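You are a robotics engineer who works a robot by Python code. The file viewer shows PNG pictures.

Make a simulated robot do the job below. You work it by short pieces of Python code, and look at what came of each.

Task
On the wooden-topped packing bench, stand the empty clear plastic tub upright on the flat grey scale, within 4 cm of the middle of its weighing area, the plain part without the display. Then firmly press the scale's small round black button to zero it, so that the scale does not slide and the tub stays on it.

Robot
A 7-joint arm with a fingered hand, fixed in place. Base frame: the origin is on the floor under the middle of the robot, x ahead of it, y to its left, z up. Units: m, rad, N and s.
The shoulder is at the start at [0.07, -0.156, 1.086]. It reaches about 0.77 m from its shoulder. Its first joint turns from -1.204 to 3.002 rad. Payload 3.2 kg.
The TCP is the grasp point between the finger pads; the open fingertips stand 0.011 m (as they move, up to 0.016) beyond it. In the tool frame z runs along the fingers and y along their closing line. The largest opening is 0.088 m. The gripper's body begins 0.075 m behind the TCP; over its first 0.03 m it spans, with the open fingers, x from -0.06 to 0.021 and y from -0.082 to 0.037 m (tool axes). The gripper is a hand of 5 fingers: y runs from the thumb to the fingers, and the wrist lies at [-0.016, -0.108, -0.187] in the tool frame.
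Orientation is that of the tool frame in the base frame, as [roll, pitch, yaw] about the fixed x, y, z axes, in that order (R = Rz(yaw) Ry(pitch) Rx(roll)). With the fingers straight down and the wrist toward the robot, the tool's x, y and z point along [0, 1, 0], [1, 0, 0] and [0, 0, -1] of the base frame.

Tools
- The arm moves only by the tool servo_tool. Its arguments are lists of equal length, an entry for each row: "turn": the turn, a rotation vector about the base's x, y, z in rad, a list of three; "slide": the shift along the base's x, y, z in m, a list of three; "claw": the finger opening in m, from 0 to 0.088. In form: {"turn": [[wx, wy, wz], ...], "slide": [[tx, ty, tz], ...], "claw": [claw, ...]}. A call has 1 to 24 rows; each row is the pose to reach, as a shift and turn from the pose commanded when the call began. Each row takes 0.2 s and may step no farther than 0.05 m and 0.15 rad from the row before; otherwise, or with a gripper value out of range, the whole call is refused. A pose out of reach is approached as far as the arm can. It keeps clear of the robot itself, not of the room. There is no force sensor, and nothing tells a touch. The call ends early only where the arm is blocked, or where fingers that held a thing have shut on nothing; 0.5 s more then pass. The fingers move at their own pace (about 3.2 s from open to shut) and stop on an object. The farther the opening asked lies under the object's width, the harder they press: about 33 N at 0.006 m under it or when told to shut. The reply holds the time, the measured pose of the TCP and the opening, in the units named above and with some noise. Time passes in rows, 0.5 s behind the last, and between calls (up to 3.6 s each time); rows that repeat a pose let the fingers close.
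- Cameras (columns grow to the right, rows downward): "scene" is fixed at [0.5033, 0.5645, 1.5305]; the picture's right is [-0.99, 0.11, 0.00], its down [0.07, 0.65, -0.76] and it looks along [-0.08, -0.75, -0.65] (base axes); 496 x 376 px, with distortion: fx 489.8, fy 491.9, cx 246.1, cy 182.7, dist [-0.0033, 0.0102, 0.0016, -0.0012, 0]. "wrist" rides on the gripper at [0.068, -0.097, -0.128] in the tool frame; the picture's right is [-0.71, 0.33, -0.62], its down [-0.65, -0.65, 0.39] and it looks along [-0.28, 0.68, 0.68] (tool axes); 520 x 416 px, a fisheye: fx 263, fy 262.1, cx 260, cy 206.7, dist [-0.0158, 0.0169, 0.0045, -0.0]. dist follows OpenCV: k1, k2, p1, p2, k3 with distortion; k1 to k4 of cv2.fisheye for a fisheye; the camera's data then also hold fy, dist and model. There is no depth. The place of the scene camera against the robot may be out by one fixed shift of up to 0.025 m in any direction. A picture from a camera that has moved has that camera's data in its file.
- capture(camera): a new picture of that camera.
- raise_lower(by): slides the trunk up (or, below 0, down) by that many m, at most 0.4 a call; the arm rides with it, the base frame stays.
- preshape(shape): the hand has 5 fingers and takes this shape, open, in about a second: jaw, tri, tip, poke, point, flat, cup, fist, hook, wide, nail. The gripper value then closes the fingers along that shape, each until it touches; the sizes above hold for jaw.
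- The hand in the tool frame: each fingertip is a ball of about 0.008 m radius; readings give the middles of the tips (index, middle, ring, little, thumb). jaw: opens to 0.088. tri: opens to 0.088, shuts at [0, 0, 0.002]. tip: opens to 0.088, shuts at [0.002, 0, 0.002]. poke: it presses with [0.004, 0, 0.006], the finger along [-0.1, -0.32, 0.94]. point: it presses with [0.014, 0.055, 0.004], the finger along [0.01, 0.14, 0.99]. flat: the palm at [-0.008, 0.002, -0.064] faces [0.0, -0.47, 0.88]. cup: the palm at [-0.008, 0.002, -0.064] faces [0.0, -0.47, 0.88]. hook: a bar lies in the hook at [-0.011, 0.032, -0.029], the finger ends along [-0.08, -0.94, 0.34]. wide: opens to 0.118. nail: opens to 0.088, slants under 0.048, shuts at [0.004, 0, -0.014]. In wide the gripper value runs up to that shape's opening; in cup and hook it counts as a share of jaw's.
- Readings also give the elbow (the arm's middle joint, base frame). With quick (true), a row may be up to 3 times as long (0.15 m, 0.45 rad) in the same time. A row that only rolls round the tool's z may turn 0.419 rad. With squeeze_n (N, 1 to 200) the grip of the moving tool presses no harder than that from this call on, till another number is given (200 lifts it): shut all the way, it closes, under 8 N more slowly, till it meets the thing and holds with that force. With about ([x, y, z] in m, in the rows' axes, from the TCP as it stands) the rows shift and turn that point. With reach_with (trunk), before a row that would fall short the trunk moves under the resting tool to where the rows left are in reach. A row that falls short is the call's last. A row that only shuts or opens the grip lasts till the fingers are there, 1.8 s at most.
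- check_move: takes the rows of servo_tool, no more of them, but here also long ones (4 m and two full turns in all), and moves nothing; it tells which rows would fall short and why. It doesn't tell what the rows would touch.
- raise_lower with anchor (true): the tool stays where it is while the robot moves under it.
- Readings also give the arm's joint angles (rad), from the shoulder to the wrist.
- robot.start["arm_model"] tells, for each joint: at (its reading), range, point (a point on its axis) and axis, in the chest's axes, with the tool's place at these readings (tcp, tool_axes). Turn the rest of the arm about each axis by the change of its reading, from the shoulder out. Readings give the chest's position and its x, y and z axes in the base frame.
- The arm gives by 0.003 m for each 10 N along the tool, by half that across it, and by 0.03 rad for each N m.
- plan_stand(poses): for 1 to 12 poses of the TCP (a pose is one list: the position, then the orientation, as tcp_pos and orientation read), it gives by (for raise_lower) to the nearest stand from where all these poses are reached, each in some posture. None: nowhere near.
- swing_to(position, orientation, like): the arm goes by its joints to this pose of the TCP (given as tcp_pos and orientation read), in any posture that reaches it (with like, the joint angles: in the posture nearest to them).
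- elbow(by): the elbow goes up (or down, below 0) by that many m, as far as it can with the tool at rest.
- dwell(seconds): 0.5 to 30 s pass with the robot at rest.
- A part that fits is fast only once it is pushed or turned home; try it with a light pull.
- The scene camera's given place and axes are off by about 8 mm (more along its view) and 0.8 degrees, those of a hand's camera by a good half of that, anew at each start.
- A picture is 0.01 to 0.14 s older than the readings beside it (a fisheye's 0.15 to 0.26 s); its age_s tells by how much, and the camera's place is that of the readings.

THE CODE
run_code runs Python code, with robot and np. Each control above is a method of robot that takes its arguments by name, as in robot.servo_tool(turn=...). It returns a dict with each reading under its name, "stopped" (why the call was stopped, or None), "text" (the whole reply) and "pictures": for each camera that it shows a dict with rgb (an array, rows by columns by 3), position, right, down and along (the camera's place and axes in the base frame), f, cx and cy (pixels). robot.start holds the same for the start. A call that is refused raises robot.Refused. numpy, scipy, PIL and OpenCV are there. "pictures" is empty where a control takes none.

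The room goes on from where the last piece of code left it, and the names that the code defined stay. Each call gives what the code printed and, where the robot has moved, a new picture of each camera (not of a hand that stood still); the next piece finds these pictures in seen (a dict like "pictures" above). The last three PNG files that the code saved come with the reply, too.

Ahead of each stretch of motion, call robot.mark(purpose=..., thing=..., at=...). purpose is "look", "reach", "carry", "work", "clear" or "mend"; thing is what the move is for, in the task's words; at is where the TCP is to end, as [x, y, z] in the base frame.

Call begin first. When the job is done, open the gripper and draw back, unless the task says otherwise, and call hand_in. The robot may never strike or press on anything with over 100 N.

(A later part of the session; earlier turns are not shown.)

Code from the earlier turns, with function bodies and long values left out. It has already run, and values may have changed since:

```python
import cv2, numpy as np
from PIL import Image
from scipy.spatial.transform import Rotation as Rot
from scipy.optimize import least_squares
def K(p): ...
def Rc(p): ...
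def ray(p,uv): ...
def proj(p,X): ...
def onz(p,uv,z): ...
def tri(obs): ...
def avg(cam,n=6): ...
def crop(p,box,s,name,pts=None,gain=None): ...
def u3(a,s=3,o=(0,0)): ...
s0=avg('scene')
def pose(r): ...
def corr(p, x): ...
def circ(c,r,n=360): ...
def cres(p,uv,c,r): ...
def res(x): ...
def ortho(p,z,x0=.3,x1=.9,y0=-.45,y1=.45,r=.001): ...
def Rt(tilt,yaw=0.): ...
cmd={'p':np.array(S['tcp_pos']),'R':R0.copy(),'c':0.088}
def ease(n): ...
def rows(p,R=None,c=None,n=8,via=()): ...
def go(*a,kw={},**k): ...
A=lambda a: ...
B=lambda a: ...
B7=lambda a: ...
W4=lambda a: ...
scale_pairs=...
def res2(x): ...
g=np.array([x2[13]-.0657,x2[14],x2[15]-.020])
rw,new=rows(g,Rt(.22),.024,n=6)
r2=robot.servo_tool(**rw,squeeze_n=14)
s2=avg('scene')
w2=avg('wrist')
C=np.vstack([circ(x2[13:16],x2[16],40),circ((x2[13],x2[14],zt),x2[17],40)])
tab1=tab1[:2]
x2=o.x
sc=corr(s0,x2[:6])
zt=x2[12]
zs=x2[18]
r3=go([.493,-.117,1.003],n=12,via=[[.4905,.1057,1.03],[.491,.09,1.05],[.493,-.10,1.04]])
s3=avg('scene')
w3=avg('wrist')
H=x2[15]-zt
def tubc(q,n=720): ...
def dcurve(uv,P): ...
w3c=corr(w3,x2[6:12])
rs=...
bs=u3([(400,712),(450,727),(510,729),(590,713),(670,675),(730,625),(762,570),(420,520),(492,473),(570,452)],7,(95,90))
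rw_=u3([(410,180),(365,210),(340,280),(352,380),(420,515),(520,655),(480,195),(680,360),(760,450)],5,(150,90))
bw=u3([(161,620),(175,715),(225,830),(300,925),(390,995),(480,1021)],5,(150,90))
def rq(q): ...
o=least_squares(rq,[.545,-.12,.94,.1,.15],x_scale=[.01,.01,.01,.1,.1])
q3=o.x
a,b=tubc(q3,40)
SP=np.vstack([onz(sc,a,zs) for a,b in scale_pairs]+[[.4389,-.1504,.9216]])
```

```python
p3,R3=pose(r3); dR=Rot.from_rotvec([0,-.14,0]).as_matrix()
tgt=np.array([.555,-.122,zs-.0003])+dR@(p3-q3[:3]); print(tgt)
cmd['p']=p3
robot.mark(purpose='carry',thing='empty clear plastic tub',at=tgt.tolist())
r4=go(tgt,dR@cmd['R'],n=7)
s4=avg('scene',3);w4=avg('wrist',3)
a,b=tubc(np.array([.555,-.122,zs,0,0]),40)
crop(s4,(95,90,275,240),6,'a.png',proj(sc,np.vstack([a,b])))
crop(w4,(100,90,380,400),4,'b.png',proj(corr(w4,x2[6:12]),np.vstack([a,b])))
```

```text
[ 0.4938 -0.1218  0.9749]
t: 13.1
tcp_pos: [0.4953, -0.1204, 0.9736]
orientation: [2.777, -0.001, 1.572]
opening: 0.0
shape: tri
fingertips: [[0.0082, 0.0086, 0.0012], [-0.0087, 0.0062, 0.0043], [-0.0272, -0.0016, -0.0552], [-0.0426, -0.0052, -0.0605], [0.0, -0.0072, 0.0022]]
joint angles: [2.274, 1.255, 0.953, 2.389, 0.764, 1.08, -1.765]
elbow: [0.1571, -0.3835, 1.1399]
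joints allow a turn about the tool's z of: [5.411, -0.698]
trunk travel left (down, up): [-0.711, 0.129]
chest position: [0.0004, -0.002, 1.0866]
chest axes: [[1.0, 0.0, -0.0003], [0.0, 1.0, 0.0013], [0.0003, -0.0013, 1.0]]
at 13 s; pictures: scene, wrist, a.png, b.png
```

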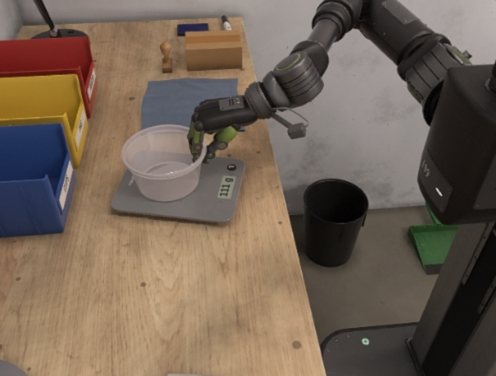

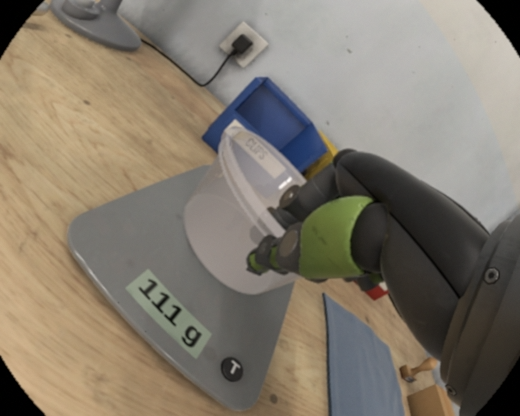

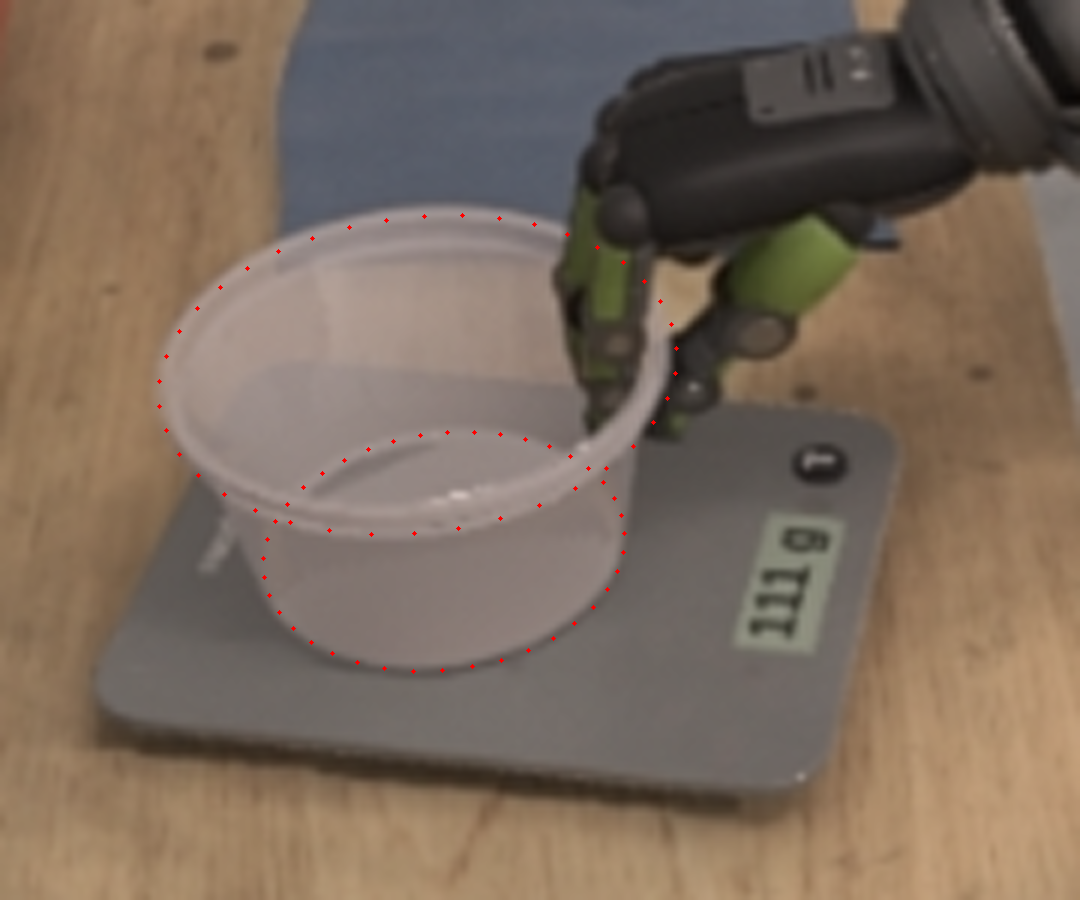

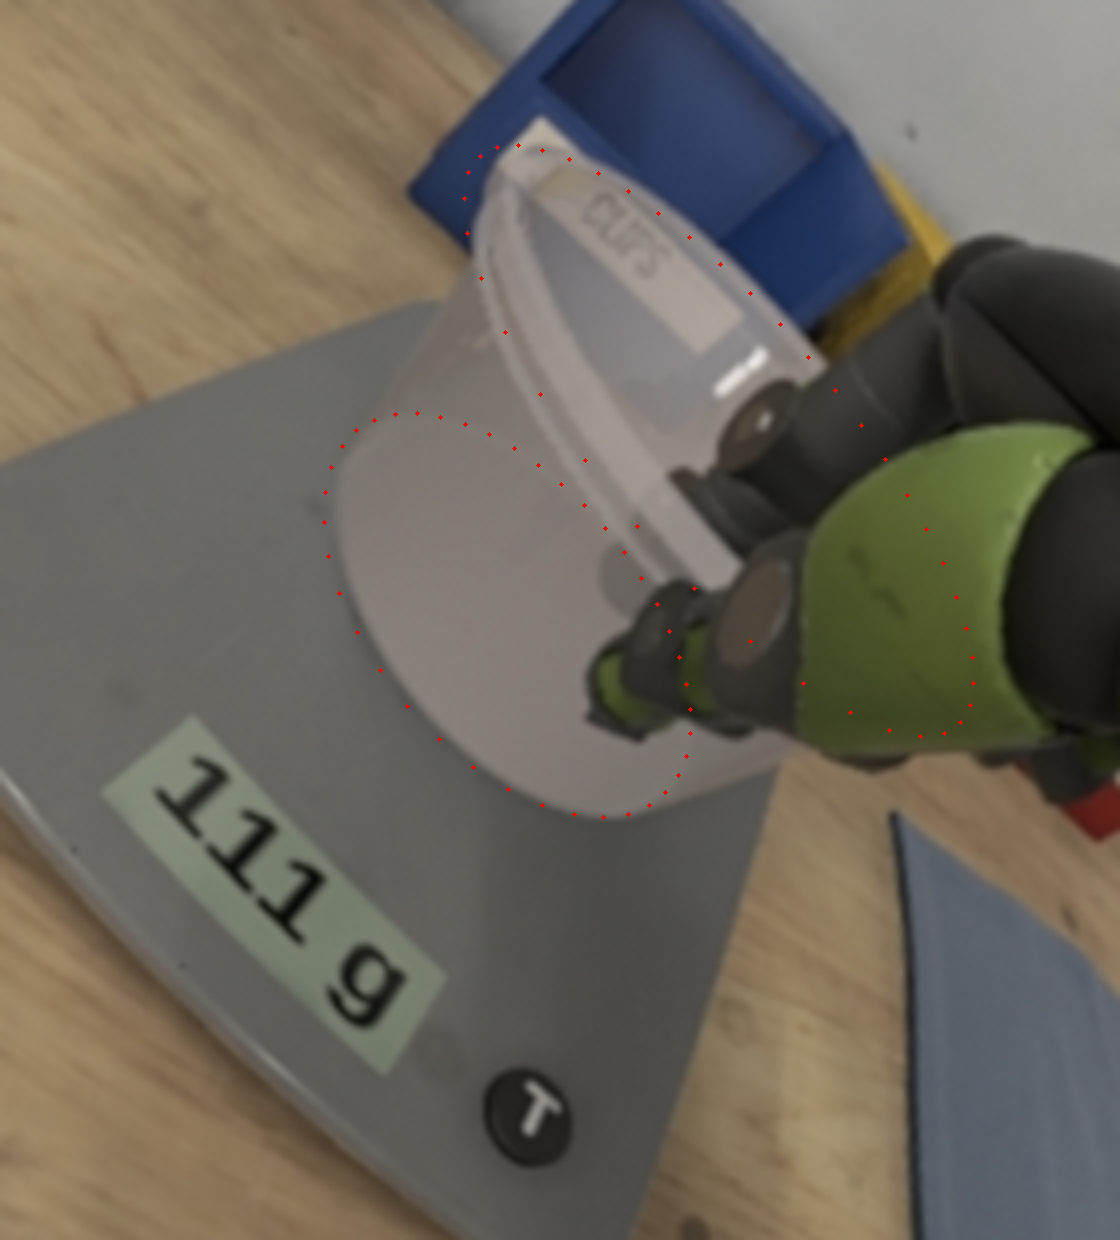

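```python
w4c=corr(w4,x2[6:12])
obs=[(sc,B((513,236))),(w3c,u3((790,787),8,(110,265))),(w4c,u3((533,1112),4,(100,90)))]
print(tri(obs)); 
for p_,uv in obs: print(onz(p_,uv,.9215))
cmd['p']=pose(r4)[0]
for tilt in (.1,.2,.3):
  for yaw in (0,.25):
    for P in ([.44,-.15,1.03],[.44,-.154,.96],[.44,-.154,.92]):
        print(tilt,yaw,P,robot.check_move(**rows(P,Rt(tilt,yaw),.03,n=8)[0])['text'].split('fingertips')[0].strip())
```

```text
(array([ 0.4392, -0.1491,  0.9223]), [np.float64(0.0006813683551901169), np.float64(0.0007228786976637594), np.float64(0.0003865968457763305)])
[[ 0.4387 -0.1493  0.9215]]
[[ 0.4398 -0.1503  0.9215]]
[[ 0.44   -0.1494  0.9215]]
0.1 0 [0.44, -0.15, 1.03] every row is in reach
0.1 0 [0.44, -0.154, 0.96] every row is in reach
0.1 0 [0.44, -0.154, 0.92] every row is in reach
0.1 0.25 [0.44, -0.15, 1.03] every row is in reach
0.1 0.25 [0.44, -0.154, 0.96] every row is in reach
0.1 0.25 [0.44, -0.154, 0.92] every row is in reach
0.2 0 [0.44, -0.15, 1.03] every row is in reach
0.2 0 [0.44, -0.154, 0.96] every row is in reach
0.2 0 [0.44, -0.154, 0.92] every row is in reach
0.2 0.25 [0.44, -0.15, 1.03] every row is in reach
0.2 0.25 [0.44, -0.154, 0.96] every row is in reach
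0.2 0.25 [0.44, -0.154, 0.92] every row is in reach
0.3 0 [0.44, -0.15, 1.03] every row is in reach
0.3 0 [0.44, -0.154, 0.96] would fall short: row 6, 7, 8 (row 6: joint 4 at its end (1 is at the shoulder); short by 0.012 m and 0.0 rad; the last pose is in reach with the trunk moved by -0.1 m; with reach_with the robot looks for a place from which the rows are in reach)
0.3 0 [0.44, -0.154, 0.92] would fall short: row 5, 6, 7, 8 (row 5: joint 4 at its end (1 is at the shoulder); short by 0.005 m and 0.0 rad; the last pose is in reach with the trunk moved by 0.1 m; with reach_with the robot looks for a place from which the rows are in reach)
0.3 0.25 [0.44, -0.15, 1.03] every row is in reach
0.3 0.25 [0.44, -0.154, 0.96] every row is in reach
0.3 0.25 [0.44, -0.154, 0.92] every row is in reach
at 13 s; pictures: scene, wrist
```

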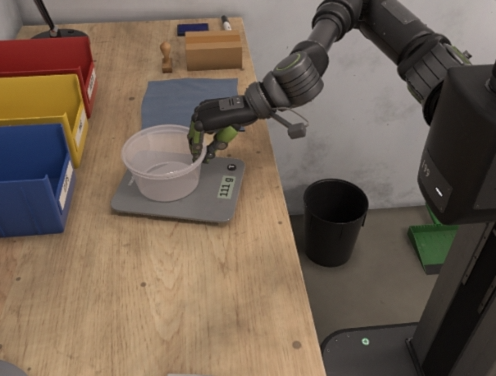

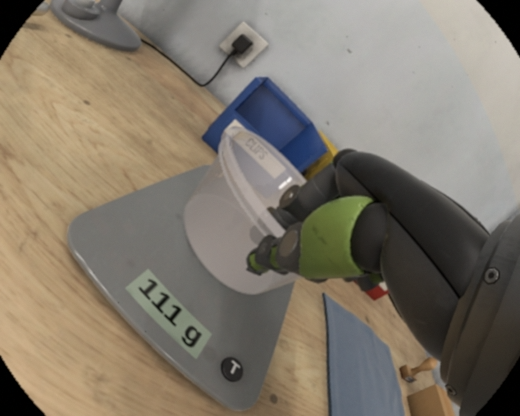

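```python
btn=np.array([.4394,-.1493,.922]); Rp=Rt(.2,.1)
hov=np.array([.440,-.152,1.018])
robot.mark(purpose='clear',thing='empty clear plastic tub',at=hov.tolist())
cmd['c']=.03
rw,new=rows(hov,Rp,.03,n=9,via=[[.487,-.1204,1.01],[.478,-.122,1.035]])
rw['turn'].insert(0,[0,0,0]); rw['slide'].insert(0,[0,0,0]); rw['claw'].insert(0,.03)
r5=robot.servo_tool(**rw); cmd.update(new); print(r5['text'])
robot.mark(purpose='reach',thing="scale's small round black button",at=[.439,-.153,.94])
r5=robot.preshape(shape='poke'); print(r5['text'])
s5=avg('scene',3);w5=avg('wrist',3)
p5,R5=pose(r5); t5=np.array(r5['fingertips'])@R5.T+p5; print(t5)
crop(s5,(105,60,305,240),6,'a.png',proj(sc,np.vstack([a,b,t5])))
crop(w5,(100,90,380,400),4,'b.png',proj(corr(w5,x2[6:12]),np.vstack([a,b,t5,btn])))
```

```text
t: 16.5
tcp_pos: [0.4398, -0.1508, 1.0186]
orientation: [2.94, -0.004, 1.669]
opening: 0.0322
shape: tri
fingertips: [[0.0085, 0.0228, 0.0029], [-0.0089, 0.0237, 0.0029], [-0.0281, -0.0042, -0.0475], [-0.0425, -0.0074, -0.0529], [0.0001, -0.0234, 0.0019]]
joint angles: [2.478, 1.513, 1.052, 2.431, 1.265, 1.213, -2.251]
elbow: [0.1065, -0.4043, 1.1091]
joints allow a turn about the tool's z of: [5.585, -0.349]
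trunk travel left (down, up): [-0.711, 0.129]
chest position: [0.0002, -0.0022, 1.0866]
chest axes: [[1.0, 0.0, -0.0001], [0.0, 1.0, 0.0015], [0.0001, -0.0015, 1.0]]
t: 18.1
tcp_pos: [0.4386, -0.1507, 1.0191]
orientation: [2.942, -0.004, 1.669]
opening: 0.0
shape: poke
fingertips: [[0.0038, 0.0076, -0.0001], [-0.0099, 0.0001, -0.0376], [-0.0292, -0.0041, -0.041], [-0.0443, -0.0055, -0.0477], [0.0144, 0.001, -0.0311]]
joint angles: [2.48, 1.513, 1.054, 2.431, 1.267, 1.218, -2.251]
elbow: [0.1065, -0.4043, 1.1091]
trunk travel left (down, up): [-0.711, 0.129]
chest position: [0.0003, -0.0022, 1.0866]
chest axes: [[1.0, 0.0, -0.0001], [0.0, 1.0, 0.0015], [0.0001, -0.0015, 1.0]]
[[ 0.4456 -0.1462  1.0207]
 [ 0.4323 -0.1614  1.0559]
 [ 0.4294 -0.1811  1.0584]
 [ 0.4282 -0.1964  1.0646]
 [ 0.432  -0.137   1.0498]]
at 18 s; pictures: scene, wrist, a.png, b.png
```

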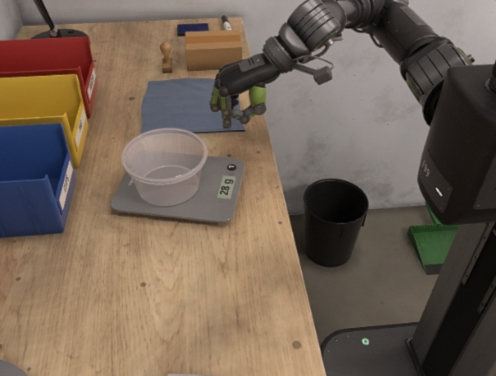

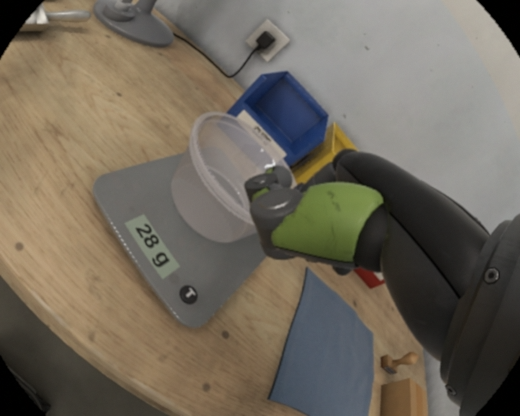

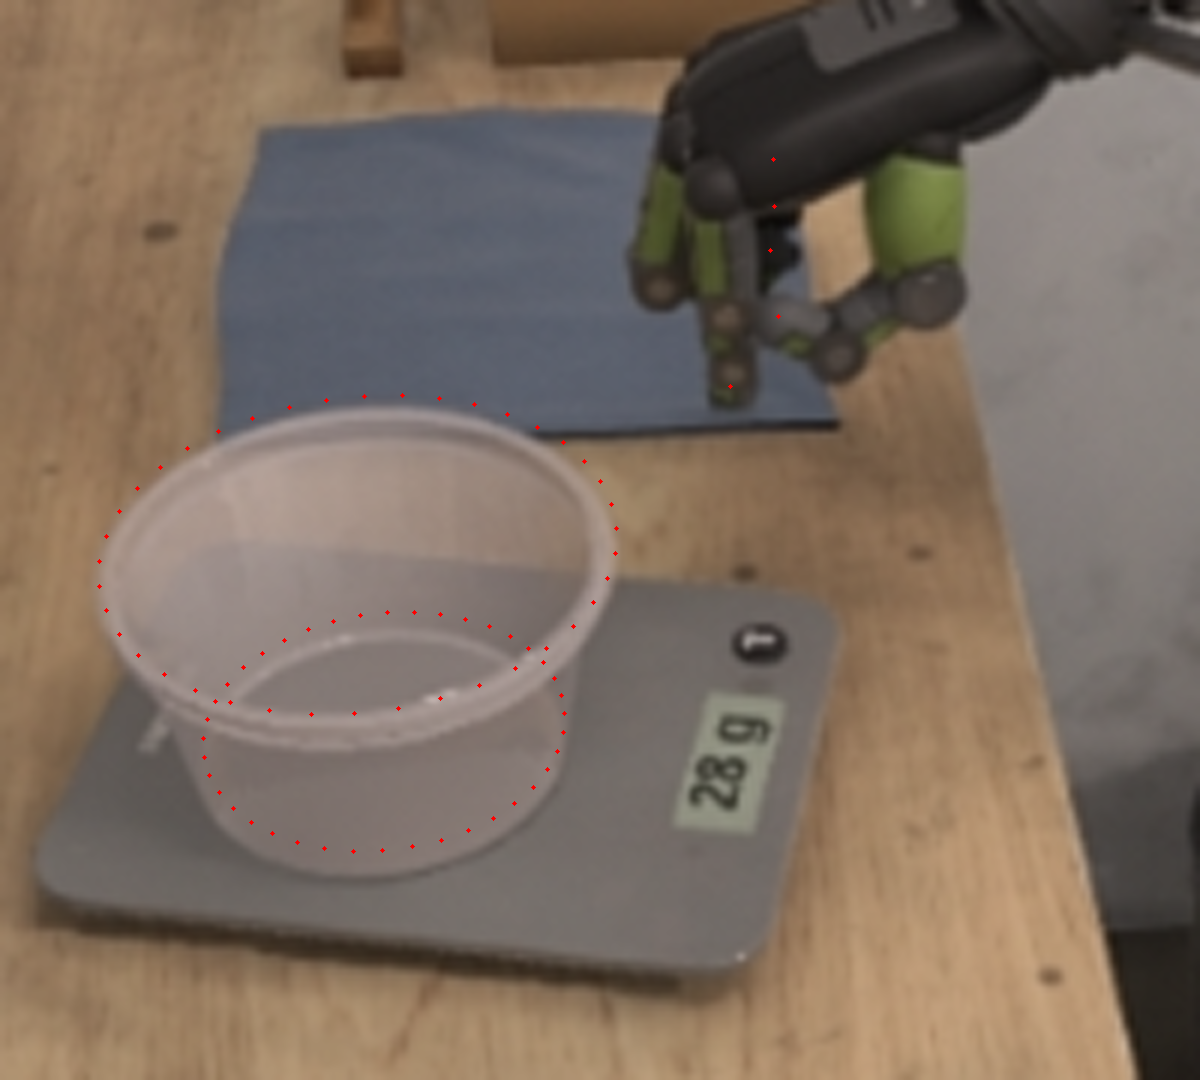

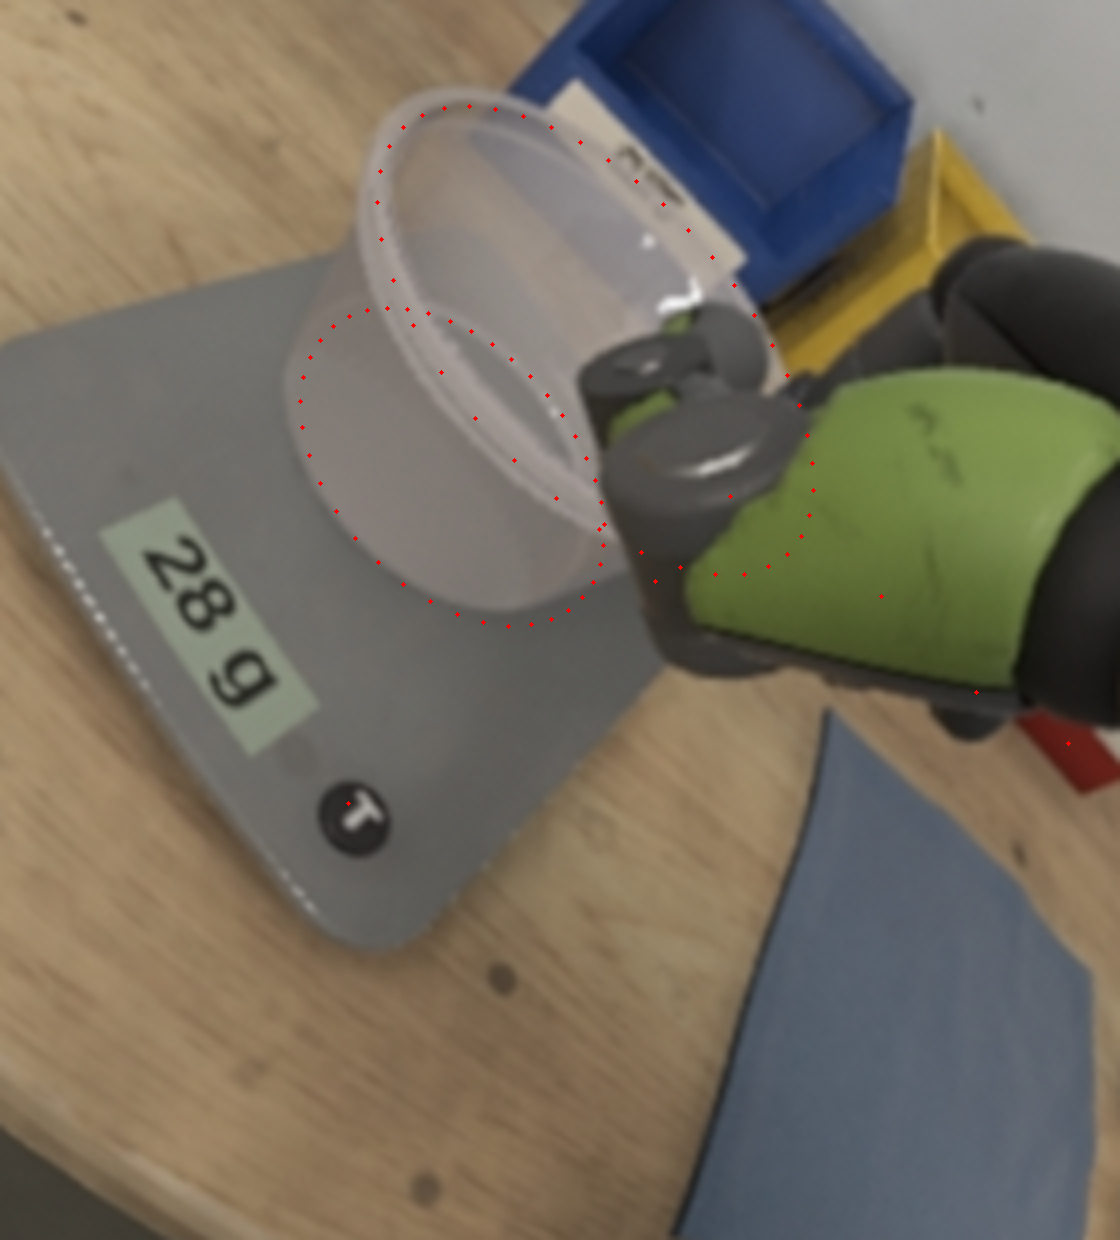

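```python
w5c=corr(w5,x2[6:12]); obs.append((w5c,u3((358,815),4,(100,90))))
print(onz(*obs[-1],.9215), tri(obs))
btn=np.array([.4393,-.1502,.9215])
tipo=np.array([.0038,.0076,0.])
pre=btn+[0,0,.007+.011]-Rp@tipo; print(pre)
cmd['p']=np.array([.4392,-.1508,1.0188]); cmd['c']=0.
robot.mark(purpose='reach',thing="scale's small round black button",at=pre.tolist())
print(robot.check_move(**rows(pre-[0,0,.02],n=8)[0])['text'])
r6=go(pre,n=7,via=[[pre[0],pre[1],1.0]])
s6=avg('scene',4);w6=avg('wrist',4)
p6,R6=pose(r6); t6=np.array(r6['fingertips'])@R6.T+p6; print(t6)
crop(s6,(180,100,290,210),10,'a.png',proj(sc,np.vstack([t6,btn])))
crop(w6,(100,90,380,400),4,'b.png',proj(corr(w6,x2[6:12]),np.vstack([t6,btn,SP[:4]])))
```

```text
[[ 0.439  -0.1527  0.9215]] (array([ 0.4399, -0.1515,  0.92  ]), [np.float64(0.0013178005268467906), np.float64(0.0005659943976209924), np.float64(0.0013556494336751158), np.float64(0.0015419464502453677)])
[ 0.4323 -0.1547  0.938 ]
would fall short: row 5, 6, 7, 8 (row 5: joint 4 at its end (1 is at the shoulder); short by 0.008 m and 0.0 rad; the last pose is in reach with the trunk moved by -0.05 m; with reach_with the robot looks for a place from which the rows are in reach)
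fingertips at the last pose, as now bent (base frame): [[0.439, -0.151, 0.919], [0.426, -0.167, 0.955], [0.424, -0.186, 0.958], [0.422, -0.201, 0.963], [0.424, -0.143, 0.948]]
t: 19.6
tcp_pos: [0.4353, -0.1528, 0.9609]
orientation: [2.943, -0.004, 1.672]
opening: 0.0
shape: poke
fingertips: [[0.0044, 0.0, -0.0008], [-0.0105, -0.0009, -0.0409], [-0.0281, -0.005, -0.0474], [-0.0436, -0.0063, -0.0528], [0.0058, -0.0059, -0.0337]]
joint angles: [2.372, 1.609, 0.934, 2.512, 1.038, 1.126, -2.208]
elbow: [0.0924, -0.4052, 1.0853]
out of reach, approached as far as the arm can: row 6 (row 6: joint 4 at its end (1 is at the shoulder); short by 0.017 m and 0.0 rad)
joints allow a turn about the tool's z of: [0.0, -0.349]
trunk travel left (down, up): [-0.711, 0.129]
chest position: [0.0005, -0.0022, 1.0866]
chest axes: [[1.0, 0.0, -0.0004], [0.0, 1.0, 0.0015], [0.0004, -0.0015, 1.0]]
[[ 0.4347 -0.1484  0.9617]
 [ 0.4275 -0.1643  1.0008]
 [ 0.424  -0.1824  1.0063]
 [ 0.4232 -0.1981  1.0112]
 [ 0.4224 -0.1484  0.9928]]
at 20 s; pictures: scene, wrist, a.png, b.png
```

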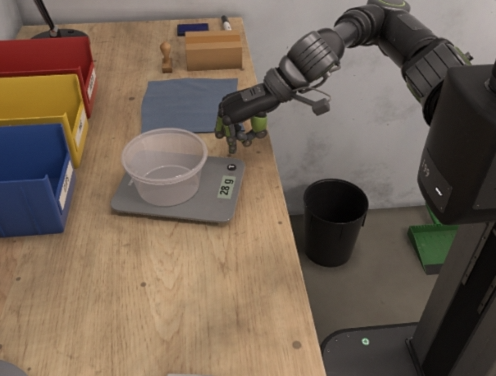

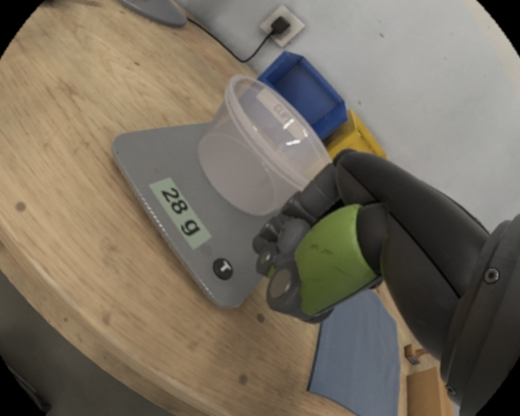

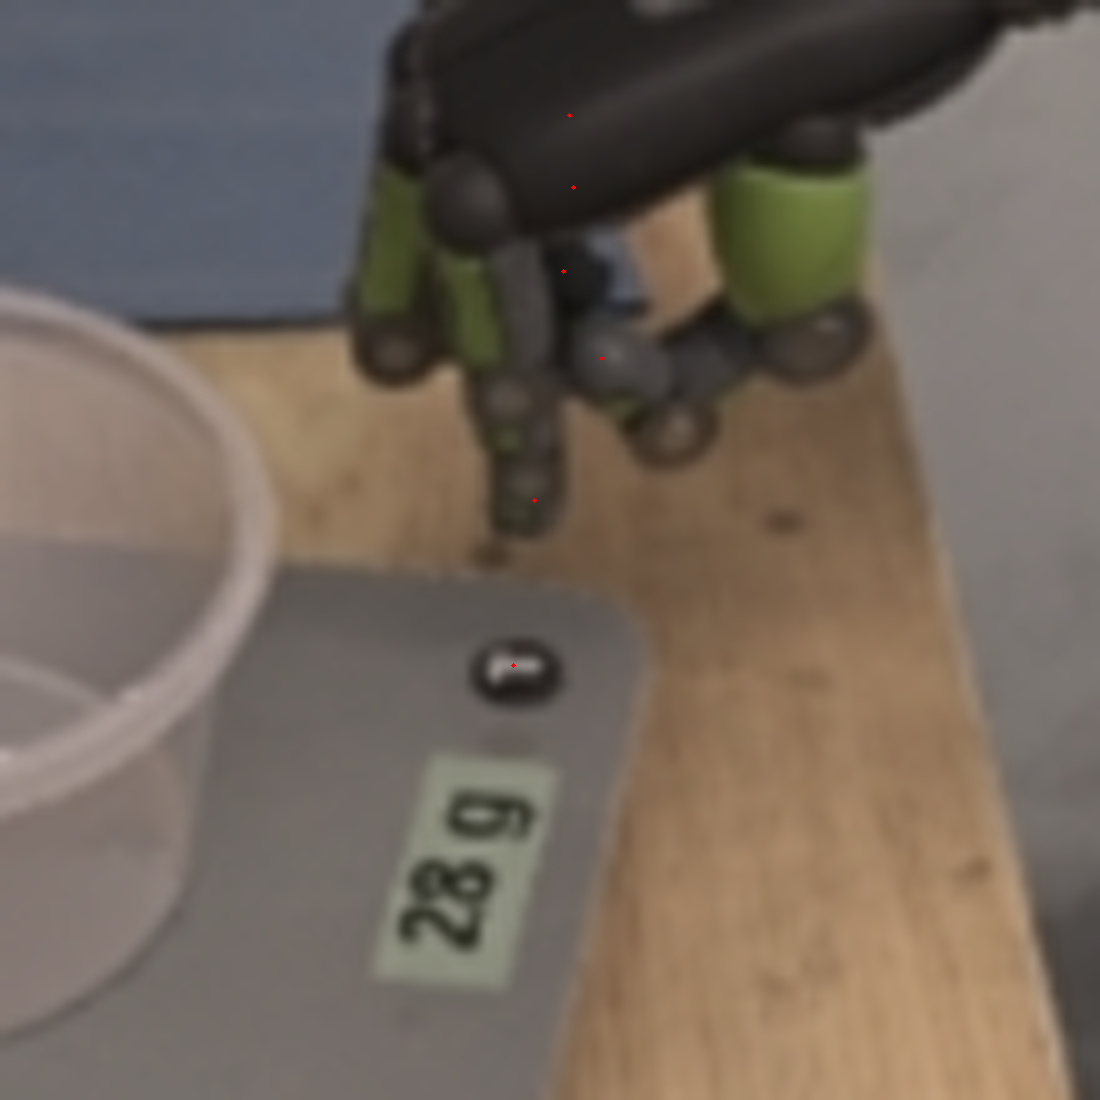

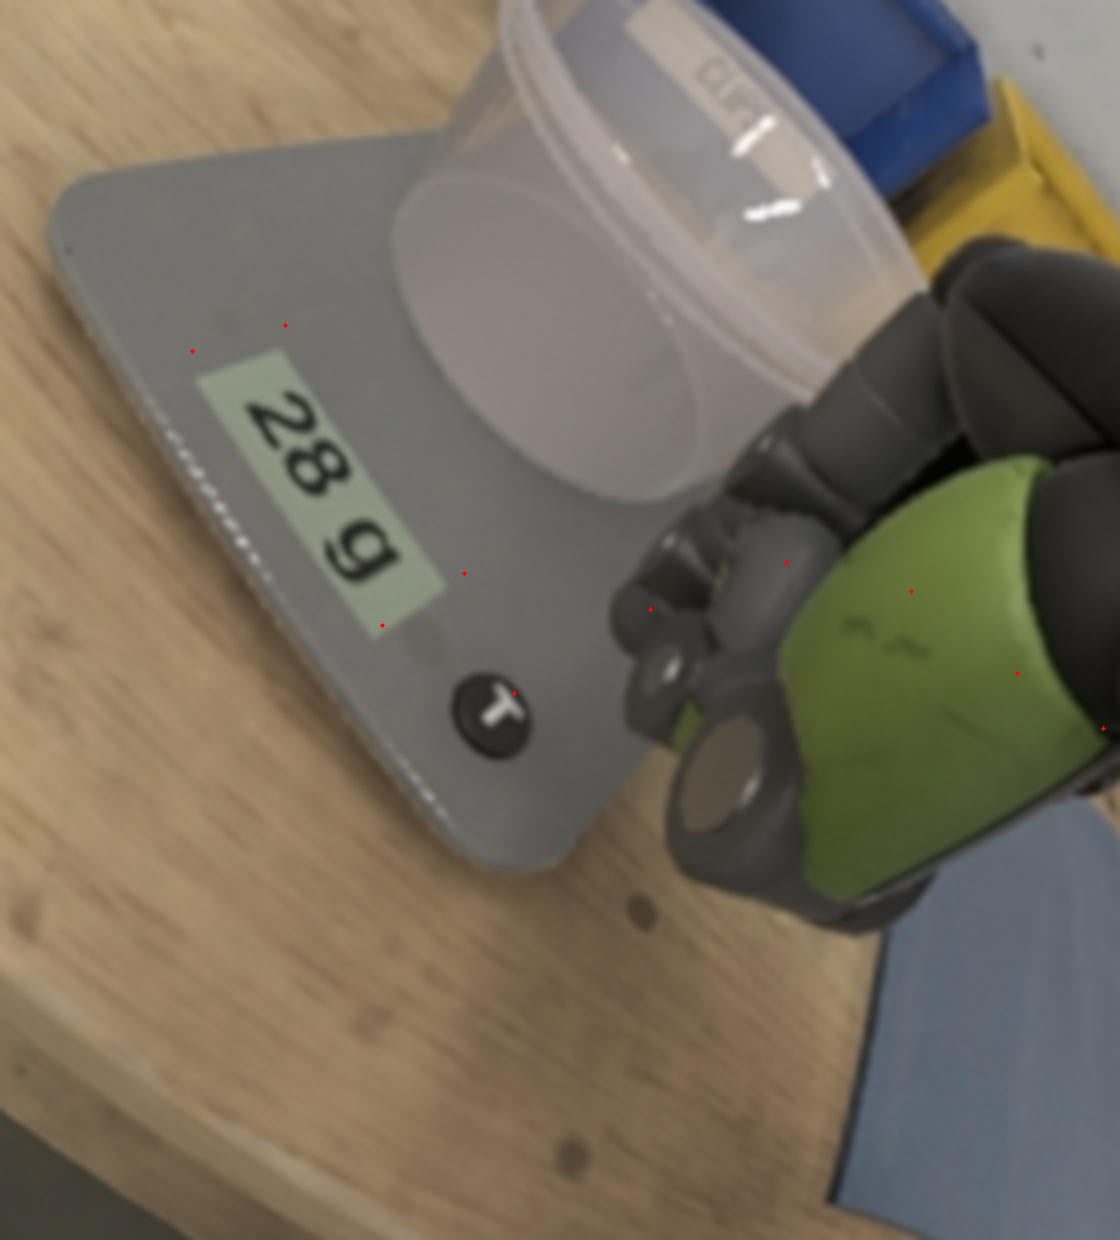

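```python
V=lambda a:u3(a,4,(100,90))
Xk=np.vstack([SP[:4],onz(sc,B((477,77)),zt),onz(sc,u3((784,521),10,(180,100)),zt),onz(sc,B((513,237)),.9215)])
uvk=V([(280,348),(194,379),(377,641),(449,588),(642,913),(572,1157),(497,711)])
w6a=corr(w6,x2[6:12])
o=least_squares(lambda d:np.r_[(proj(corr(w6a,d),Xk)-uvk).ravel(),d[:3]/.003,d[3:]/.01],np.zeros(6),x_scale=.01)
print(o.x,Rc(w6a)@o.x[:3],o.fun.round(1)); w6c=corr(w6a,o.x)
tip_rel=w6c['position']+Rc(w6c)@Rc(w6a).T@(t6[0]-w6a['position'])
print('tip by pnp',tip_rel,'reading',t6[0],'tri',tri([(sc,u3((526,503),10,(180,100))),(w6c,V((649,613)))]),'btn',Xk[-1])
cmd['p']=p6.copy()
tipo=np.array(r6['fingertips'][0])
for tilt,yaw in ((.2,.1),(.15,.1),(.12,.1),(.2,.2),(.15,.2),(.15,.0)):
    Rq=Rt(tilt,yaw)
    print(tilt,yaw,robot.check_move(**rows(btn-Rq@tipo-[.002,0,.003],Rq,n=6)[0])['text'].split('fingertips')[0])
```

```text
[ 0.0021 -0.0026 -0.0042  0.0094  0.002  -0.0055] [-0.0015  0.0012  0.005 ] [ 0.2  0.  -1.1 -1.1 -0.7  0.7  1.5  1.3  0.2 -1.1  0.2  0.2 -0.1 -0.5
  0.7 -0.9 -1.4  0.9  0.2 -0.5]
tip by pnp [ 0.4342 -0.1465  0.9676] reading [ 0.4347 -0.1484  0.9617] tri (array([ 0.4368, -0.1474,  0.9636]), [np.float64(0.001352440689606902), np.float64(0.0013524406896070818)]) btn [ 0.4387 -0.1491  0.9215]
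0.2 0.1 every row is in reach

0.15 0.1 every row is in reach

0.12 0.1 every row is in reach

0.2 0.2 every row is in reach

0.15 0.2 every row is in reach

0.15 0.0 every row is in reach
at 20 s; pictures: scene, wrist
```

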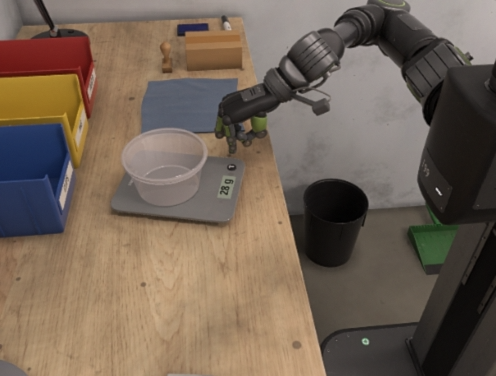

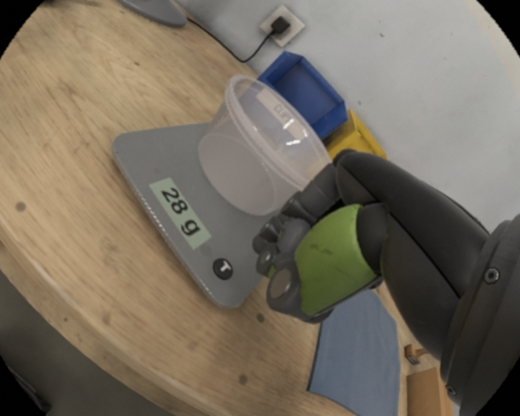

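```python
c=robot.capture(camera='wrist'); print(c['text'], c['pictures']['wrist']['position'], w6['position'])
camo=R3.T@(w3['position']-p3); print(camo, w6['position']-R6@camo, p6)
print(robot.check_move(turn=[[0,0,0]],slide=[[0,0,0]],claw=[0])['text'])
Rq=Rt(.16,.1)
print(robot.check_move(**rows(btn-Rq@tipo+[0,0,.014],Rq,n=6)[0])['text'])
```

```text
taken [ 0.3073 -0.0989  1.065 ] [ 0.3073 -0.0989  1.065 ]
[ 0.07   -0.0974 -0.1274] [ 0.4343 -0.1559  0.9591] [ 0.4353 -0.1528  0.9609]
every row is in reach
fingertips at the last pose, as now bent (base frame): [[0.436, -0.151, 0.962], [0.428, -0.167, 1.0], [0.424, -0.185, 1.006], [0.423, -0.201, 1.012], [0.422, -0.151, 0.993]]
every row is in reach
fingertips at the last pose, as now bent (base frame): [[0.44, -0.153, 0.936], [0.434, -0.169, 0.974], [0.431, -0.187, 0.98], [0.429, -0.202, 0.986], [0.428, -0.153, 0.968]]
at 20 s; pictures: scene, wrist
```

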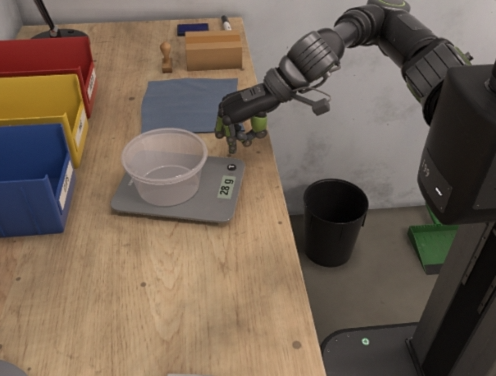

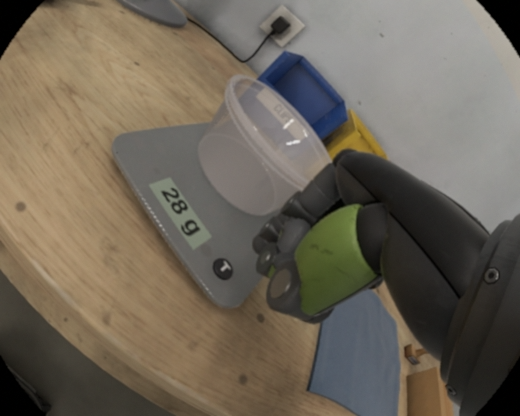

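```python
d=np.array([.003,-.0005,-.0395]); end=cmd['p']+d
robot.mark(purpose='work',thing="scale's small round black button",at=end.tolist())
w=Rot.from_matrix(Rq@cmd['R'].T).as_rotvec()
f=[.25,.65,.92,1,1,1,1,1]; zz=[-.004,-.012,-.021,-.028,-.0325,-.0355,-.038,-.0395]
rw=dict(turn=[(w*t).tolist() for t in f],slide=[[d[0]*t,d[1]*t,z] for t,z in zip(f,zz)],claw=[0.]*8)
ck=robot.check_move(**rw)['text']; print(ck); assert 'every row' in ck
r7=robot.servo_tool(**rw); cmd.update(p=end,R=Rq); print(r7['text'])
s7=avg('scene',3);w7=avg('wrist',3)
crop(s7,(180,120,290,230),10,'a.png')
crop(w7,(100,90,380,400),4,'b.png')
```

```text
every row is in reach
fingertips at the last pose, as now bent (base frame): [[0.439, -0.151, 0.923], [0.432, -0.167, 0.961], [0.429, -0.186, 0.967], [0.428, -0.201, 0.973], [0.427, -0.152, 0.954]]
t: 21.4
tcp_pos: [0.4392, -0.1555, 0.9248]
orientation: [2.981, -0.003, 1.672]
opening: 0.0
shape: poke
fingertips: [[0.0048, 0.002, -0.0016], [-0.0105, -0.0009, -0.0409], [-0.0281, -0.005, -0.0474], [-0.0436, -0.0063, -0.0528], [0.0064, -0.0042, -0.0342]]
joint angles: [2.306, 1.587, 0.862, 2.482, 0.953, 1.063, -2.18]
elbow: [0.0939, -0.405, 1.0819]
joints allow a turn about the tool's z of: [5.585, -0.349]
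trunk travel left (down, up): [-0.711, 0.129]
chest position: [0.0, -0.0019, 1.0852]
chest axes: [[1.0, 0.0, 0.0007], [0.0, 1.0, 0.001], [-0.0007, -0.001, 1.0]]
at 21 s; pictures: scene, wrist, a.png, b.png
```

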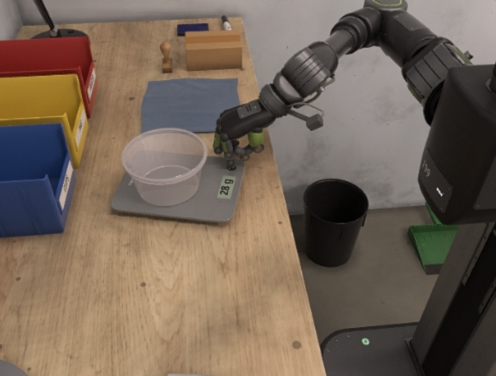

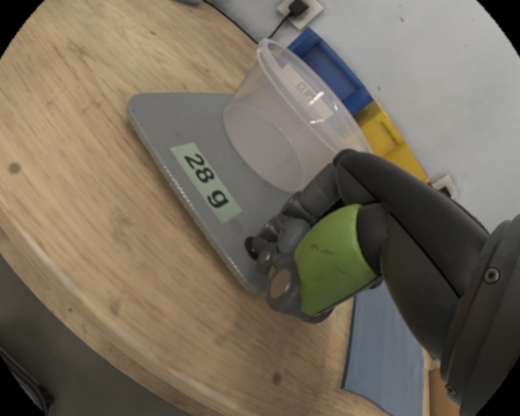

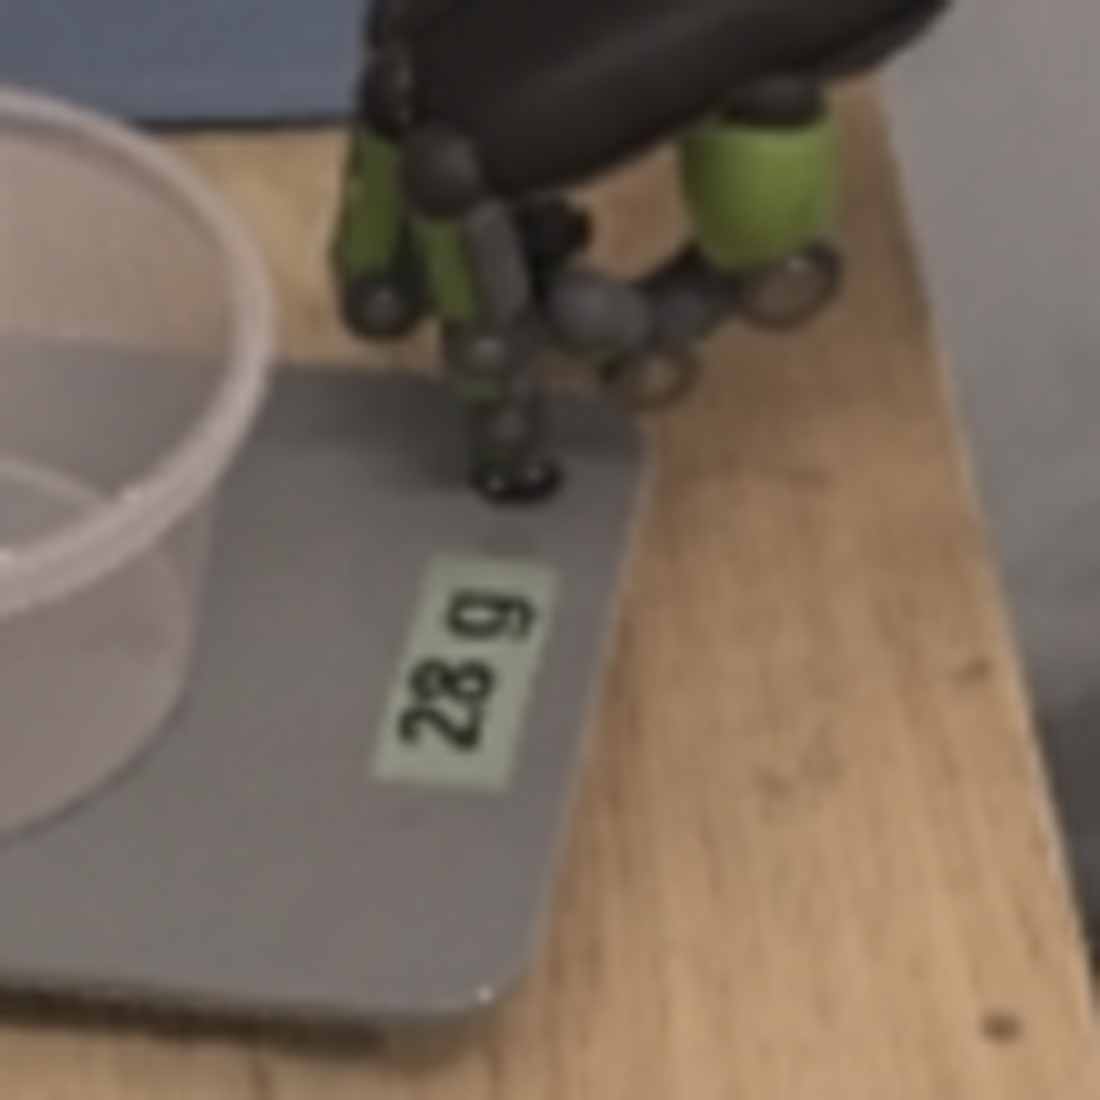

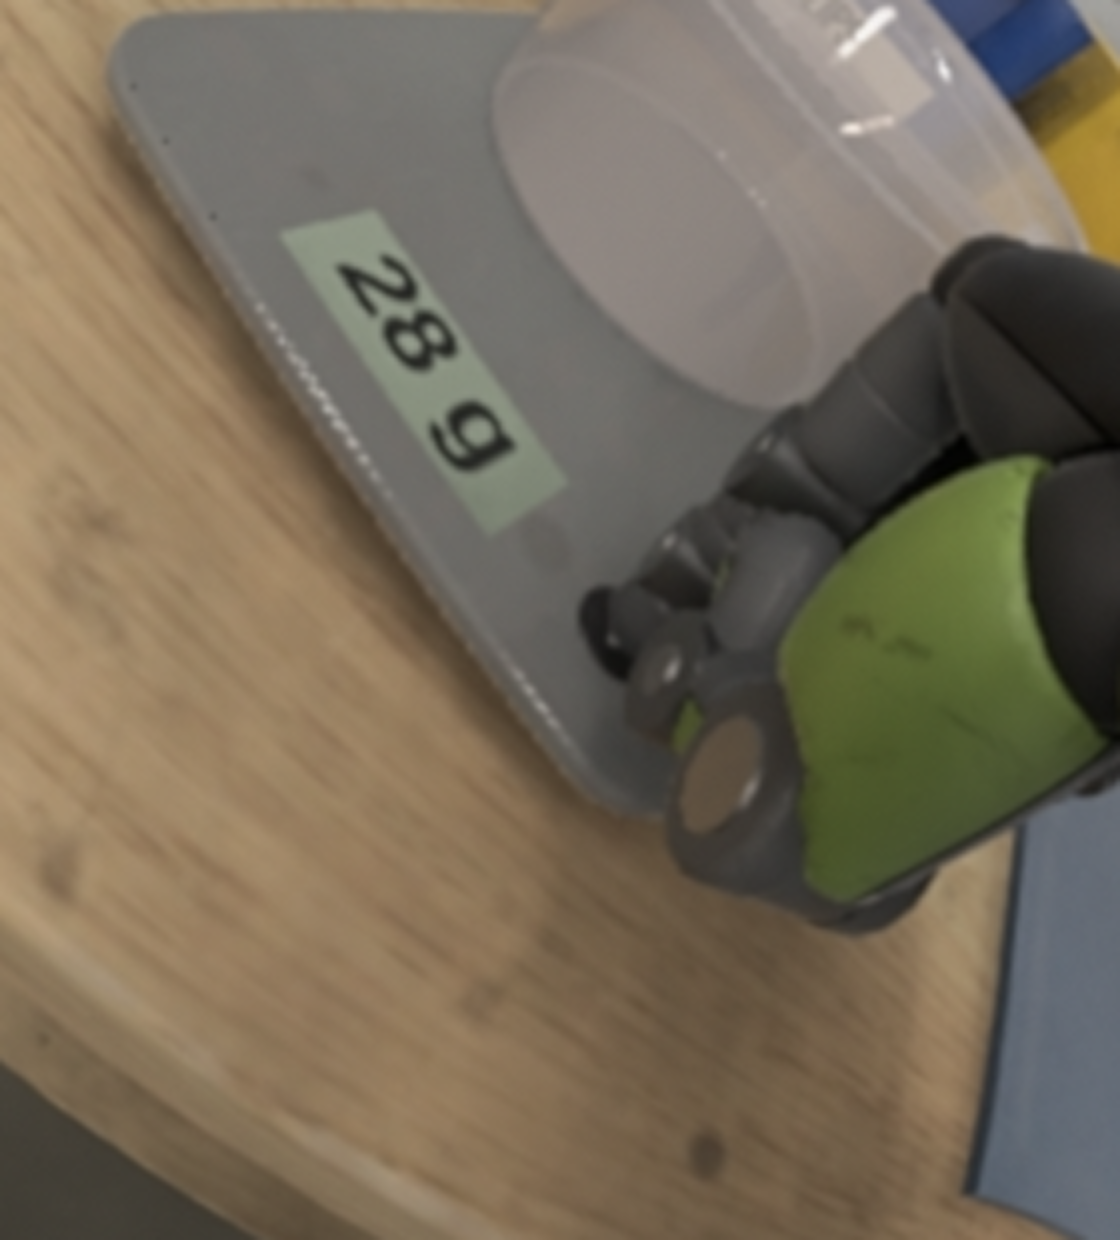

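```python
print(r7['stopped'])
print(robot.check_move(turn=[[0,0,0]],slide=[[0,0,0]],claw=[0])['text'])
p7,R7=pose(r7); print(np.array(r7['fingertips'])@R7.T+p7, w7['position']-R7@camo)
def cr(p,box,s):
    x0,y0,x1,y1=box; f=p['rgb'][y0:y1,x0:x1].astype(float); f=np.clip((f/160)**.7*255,0,255).astype(np.uint8); return cv2.resize(f,None,fx=s,fy=s,interpolation=cv2.INTER_CUBIC)
Image.fromarray(np.hstack([cr(w6,(205,205,315,295),7),cr(w7,(205,205,315,295),7)])).save('a.png')
Image.fromarray(np.hstack([cr(s6,(210,140,255,185),16),cr(s7,(210,140,255,185),16)])).save('b.png')
```

```text
None
every row is in reach
fingertips at the last pose, as now bent (base frame): [[0.44, -0.151, 0.923], [0.432, -0.167, 0.961], [0.429, -0.186, 0.967], [0.428, -0.201, 0.973], [0.428, -0.152, 0.954]]
[[ 0.4404 -0.1506  0.9267]
 [ 0.4329 -0.1668  0.965 ]
 [ 0.4296 -0.1849  0.9707]
 [ 0.429  -0.2005  0.9758]
 [ 0.429  -0.1502  0.9579]] [ 0.4381 -0.1572  0.9236]
at 21 s; pictures: scene, wrist, a.png, b.png
```

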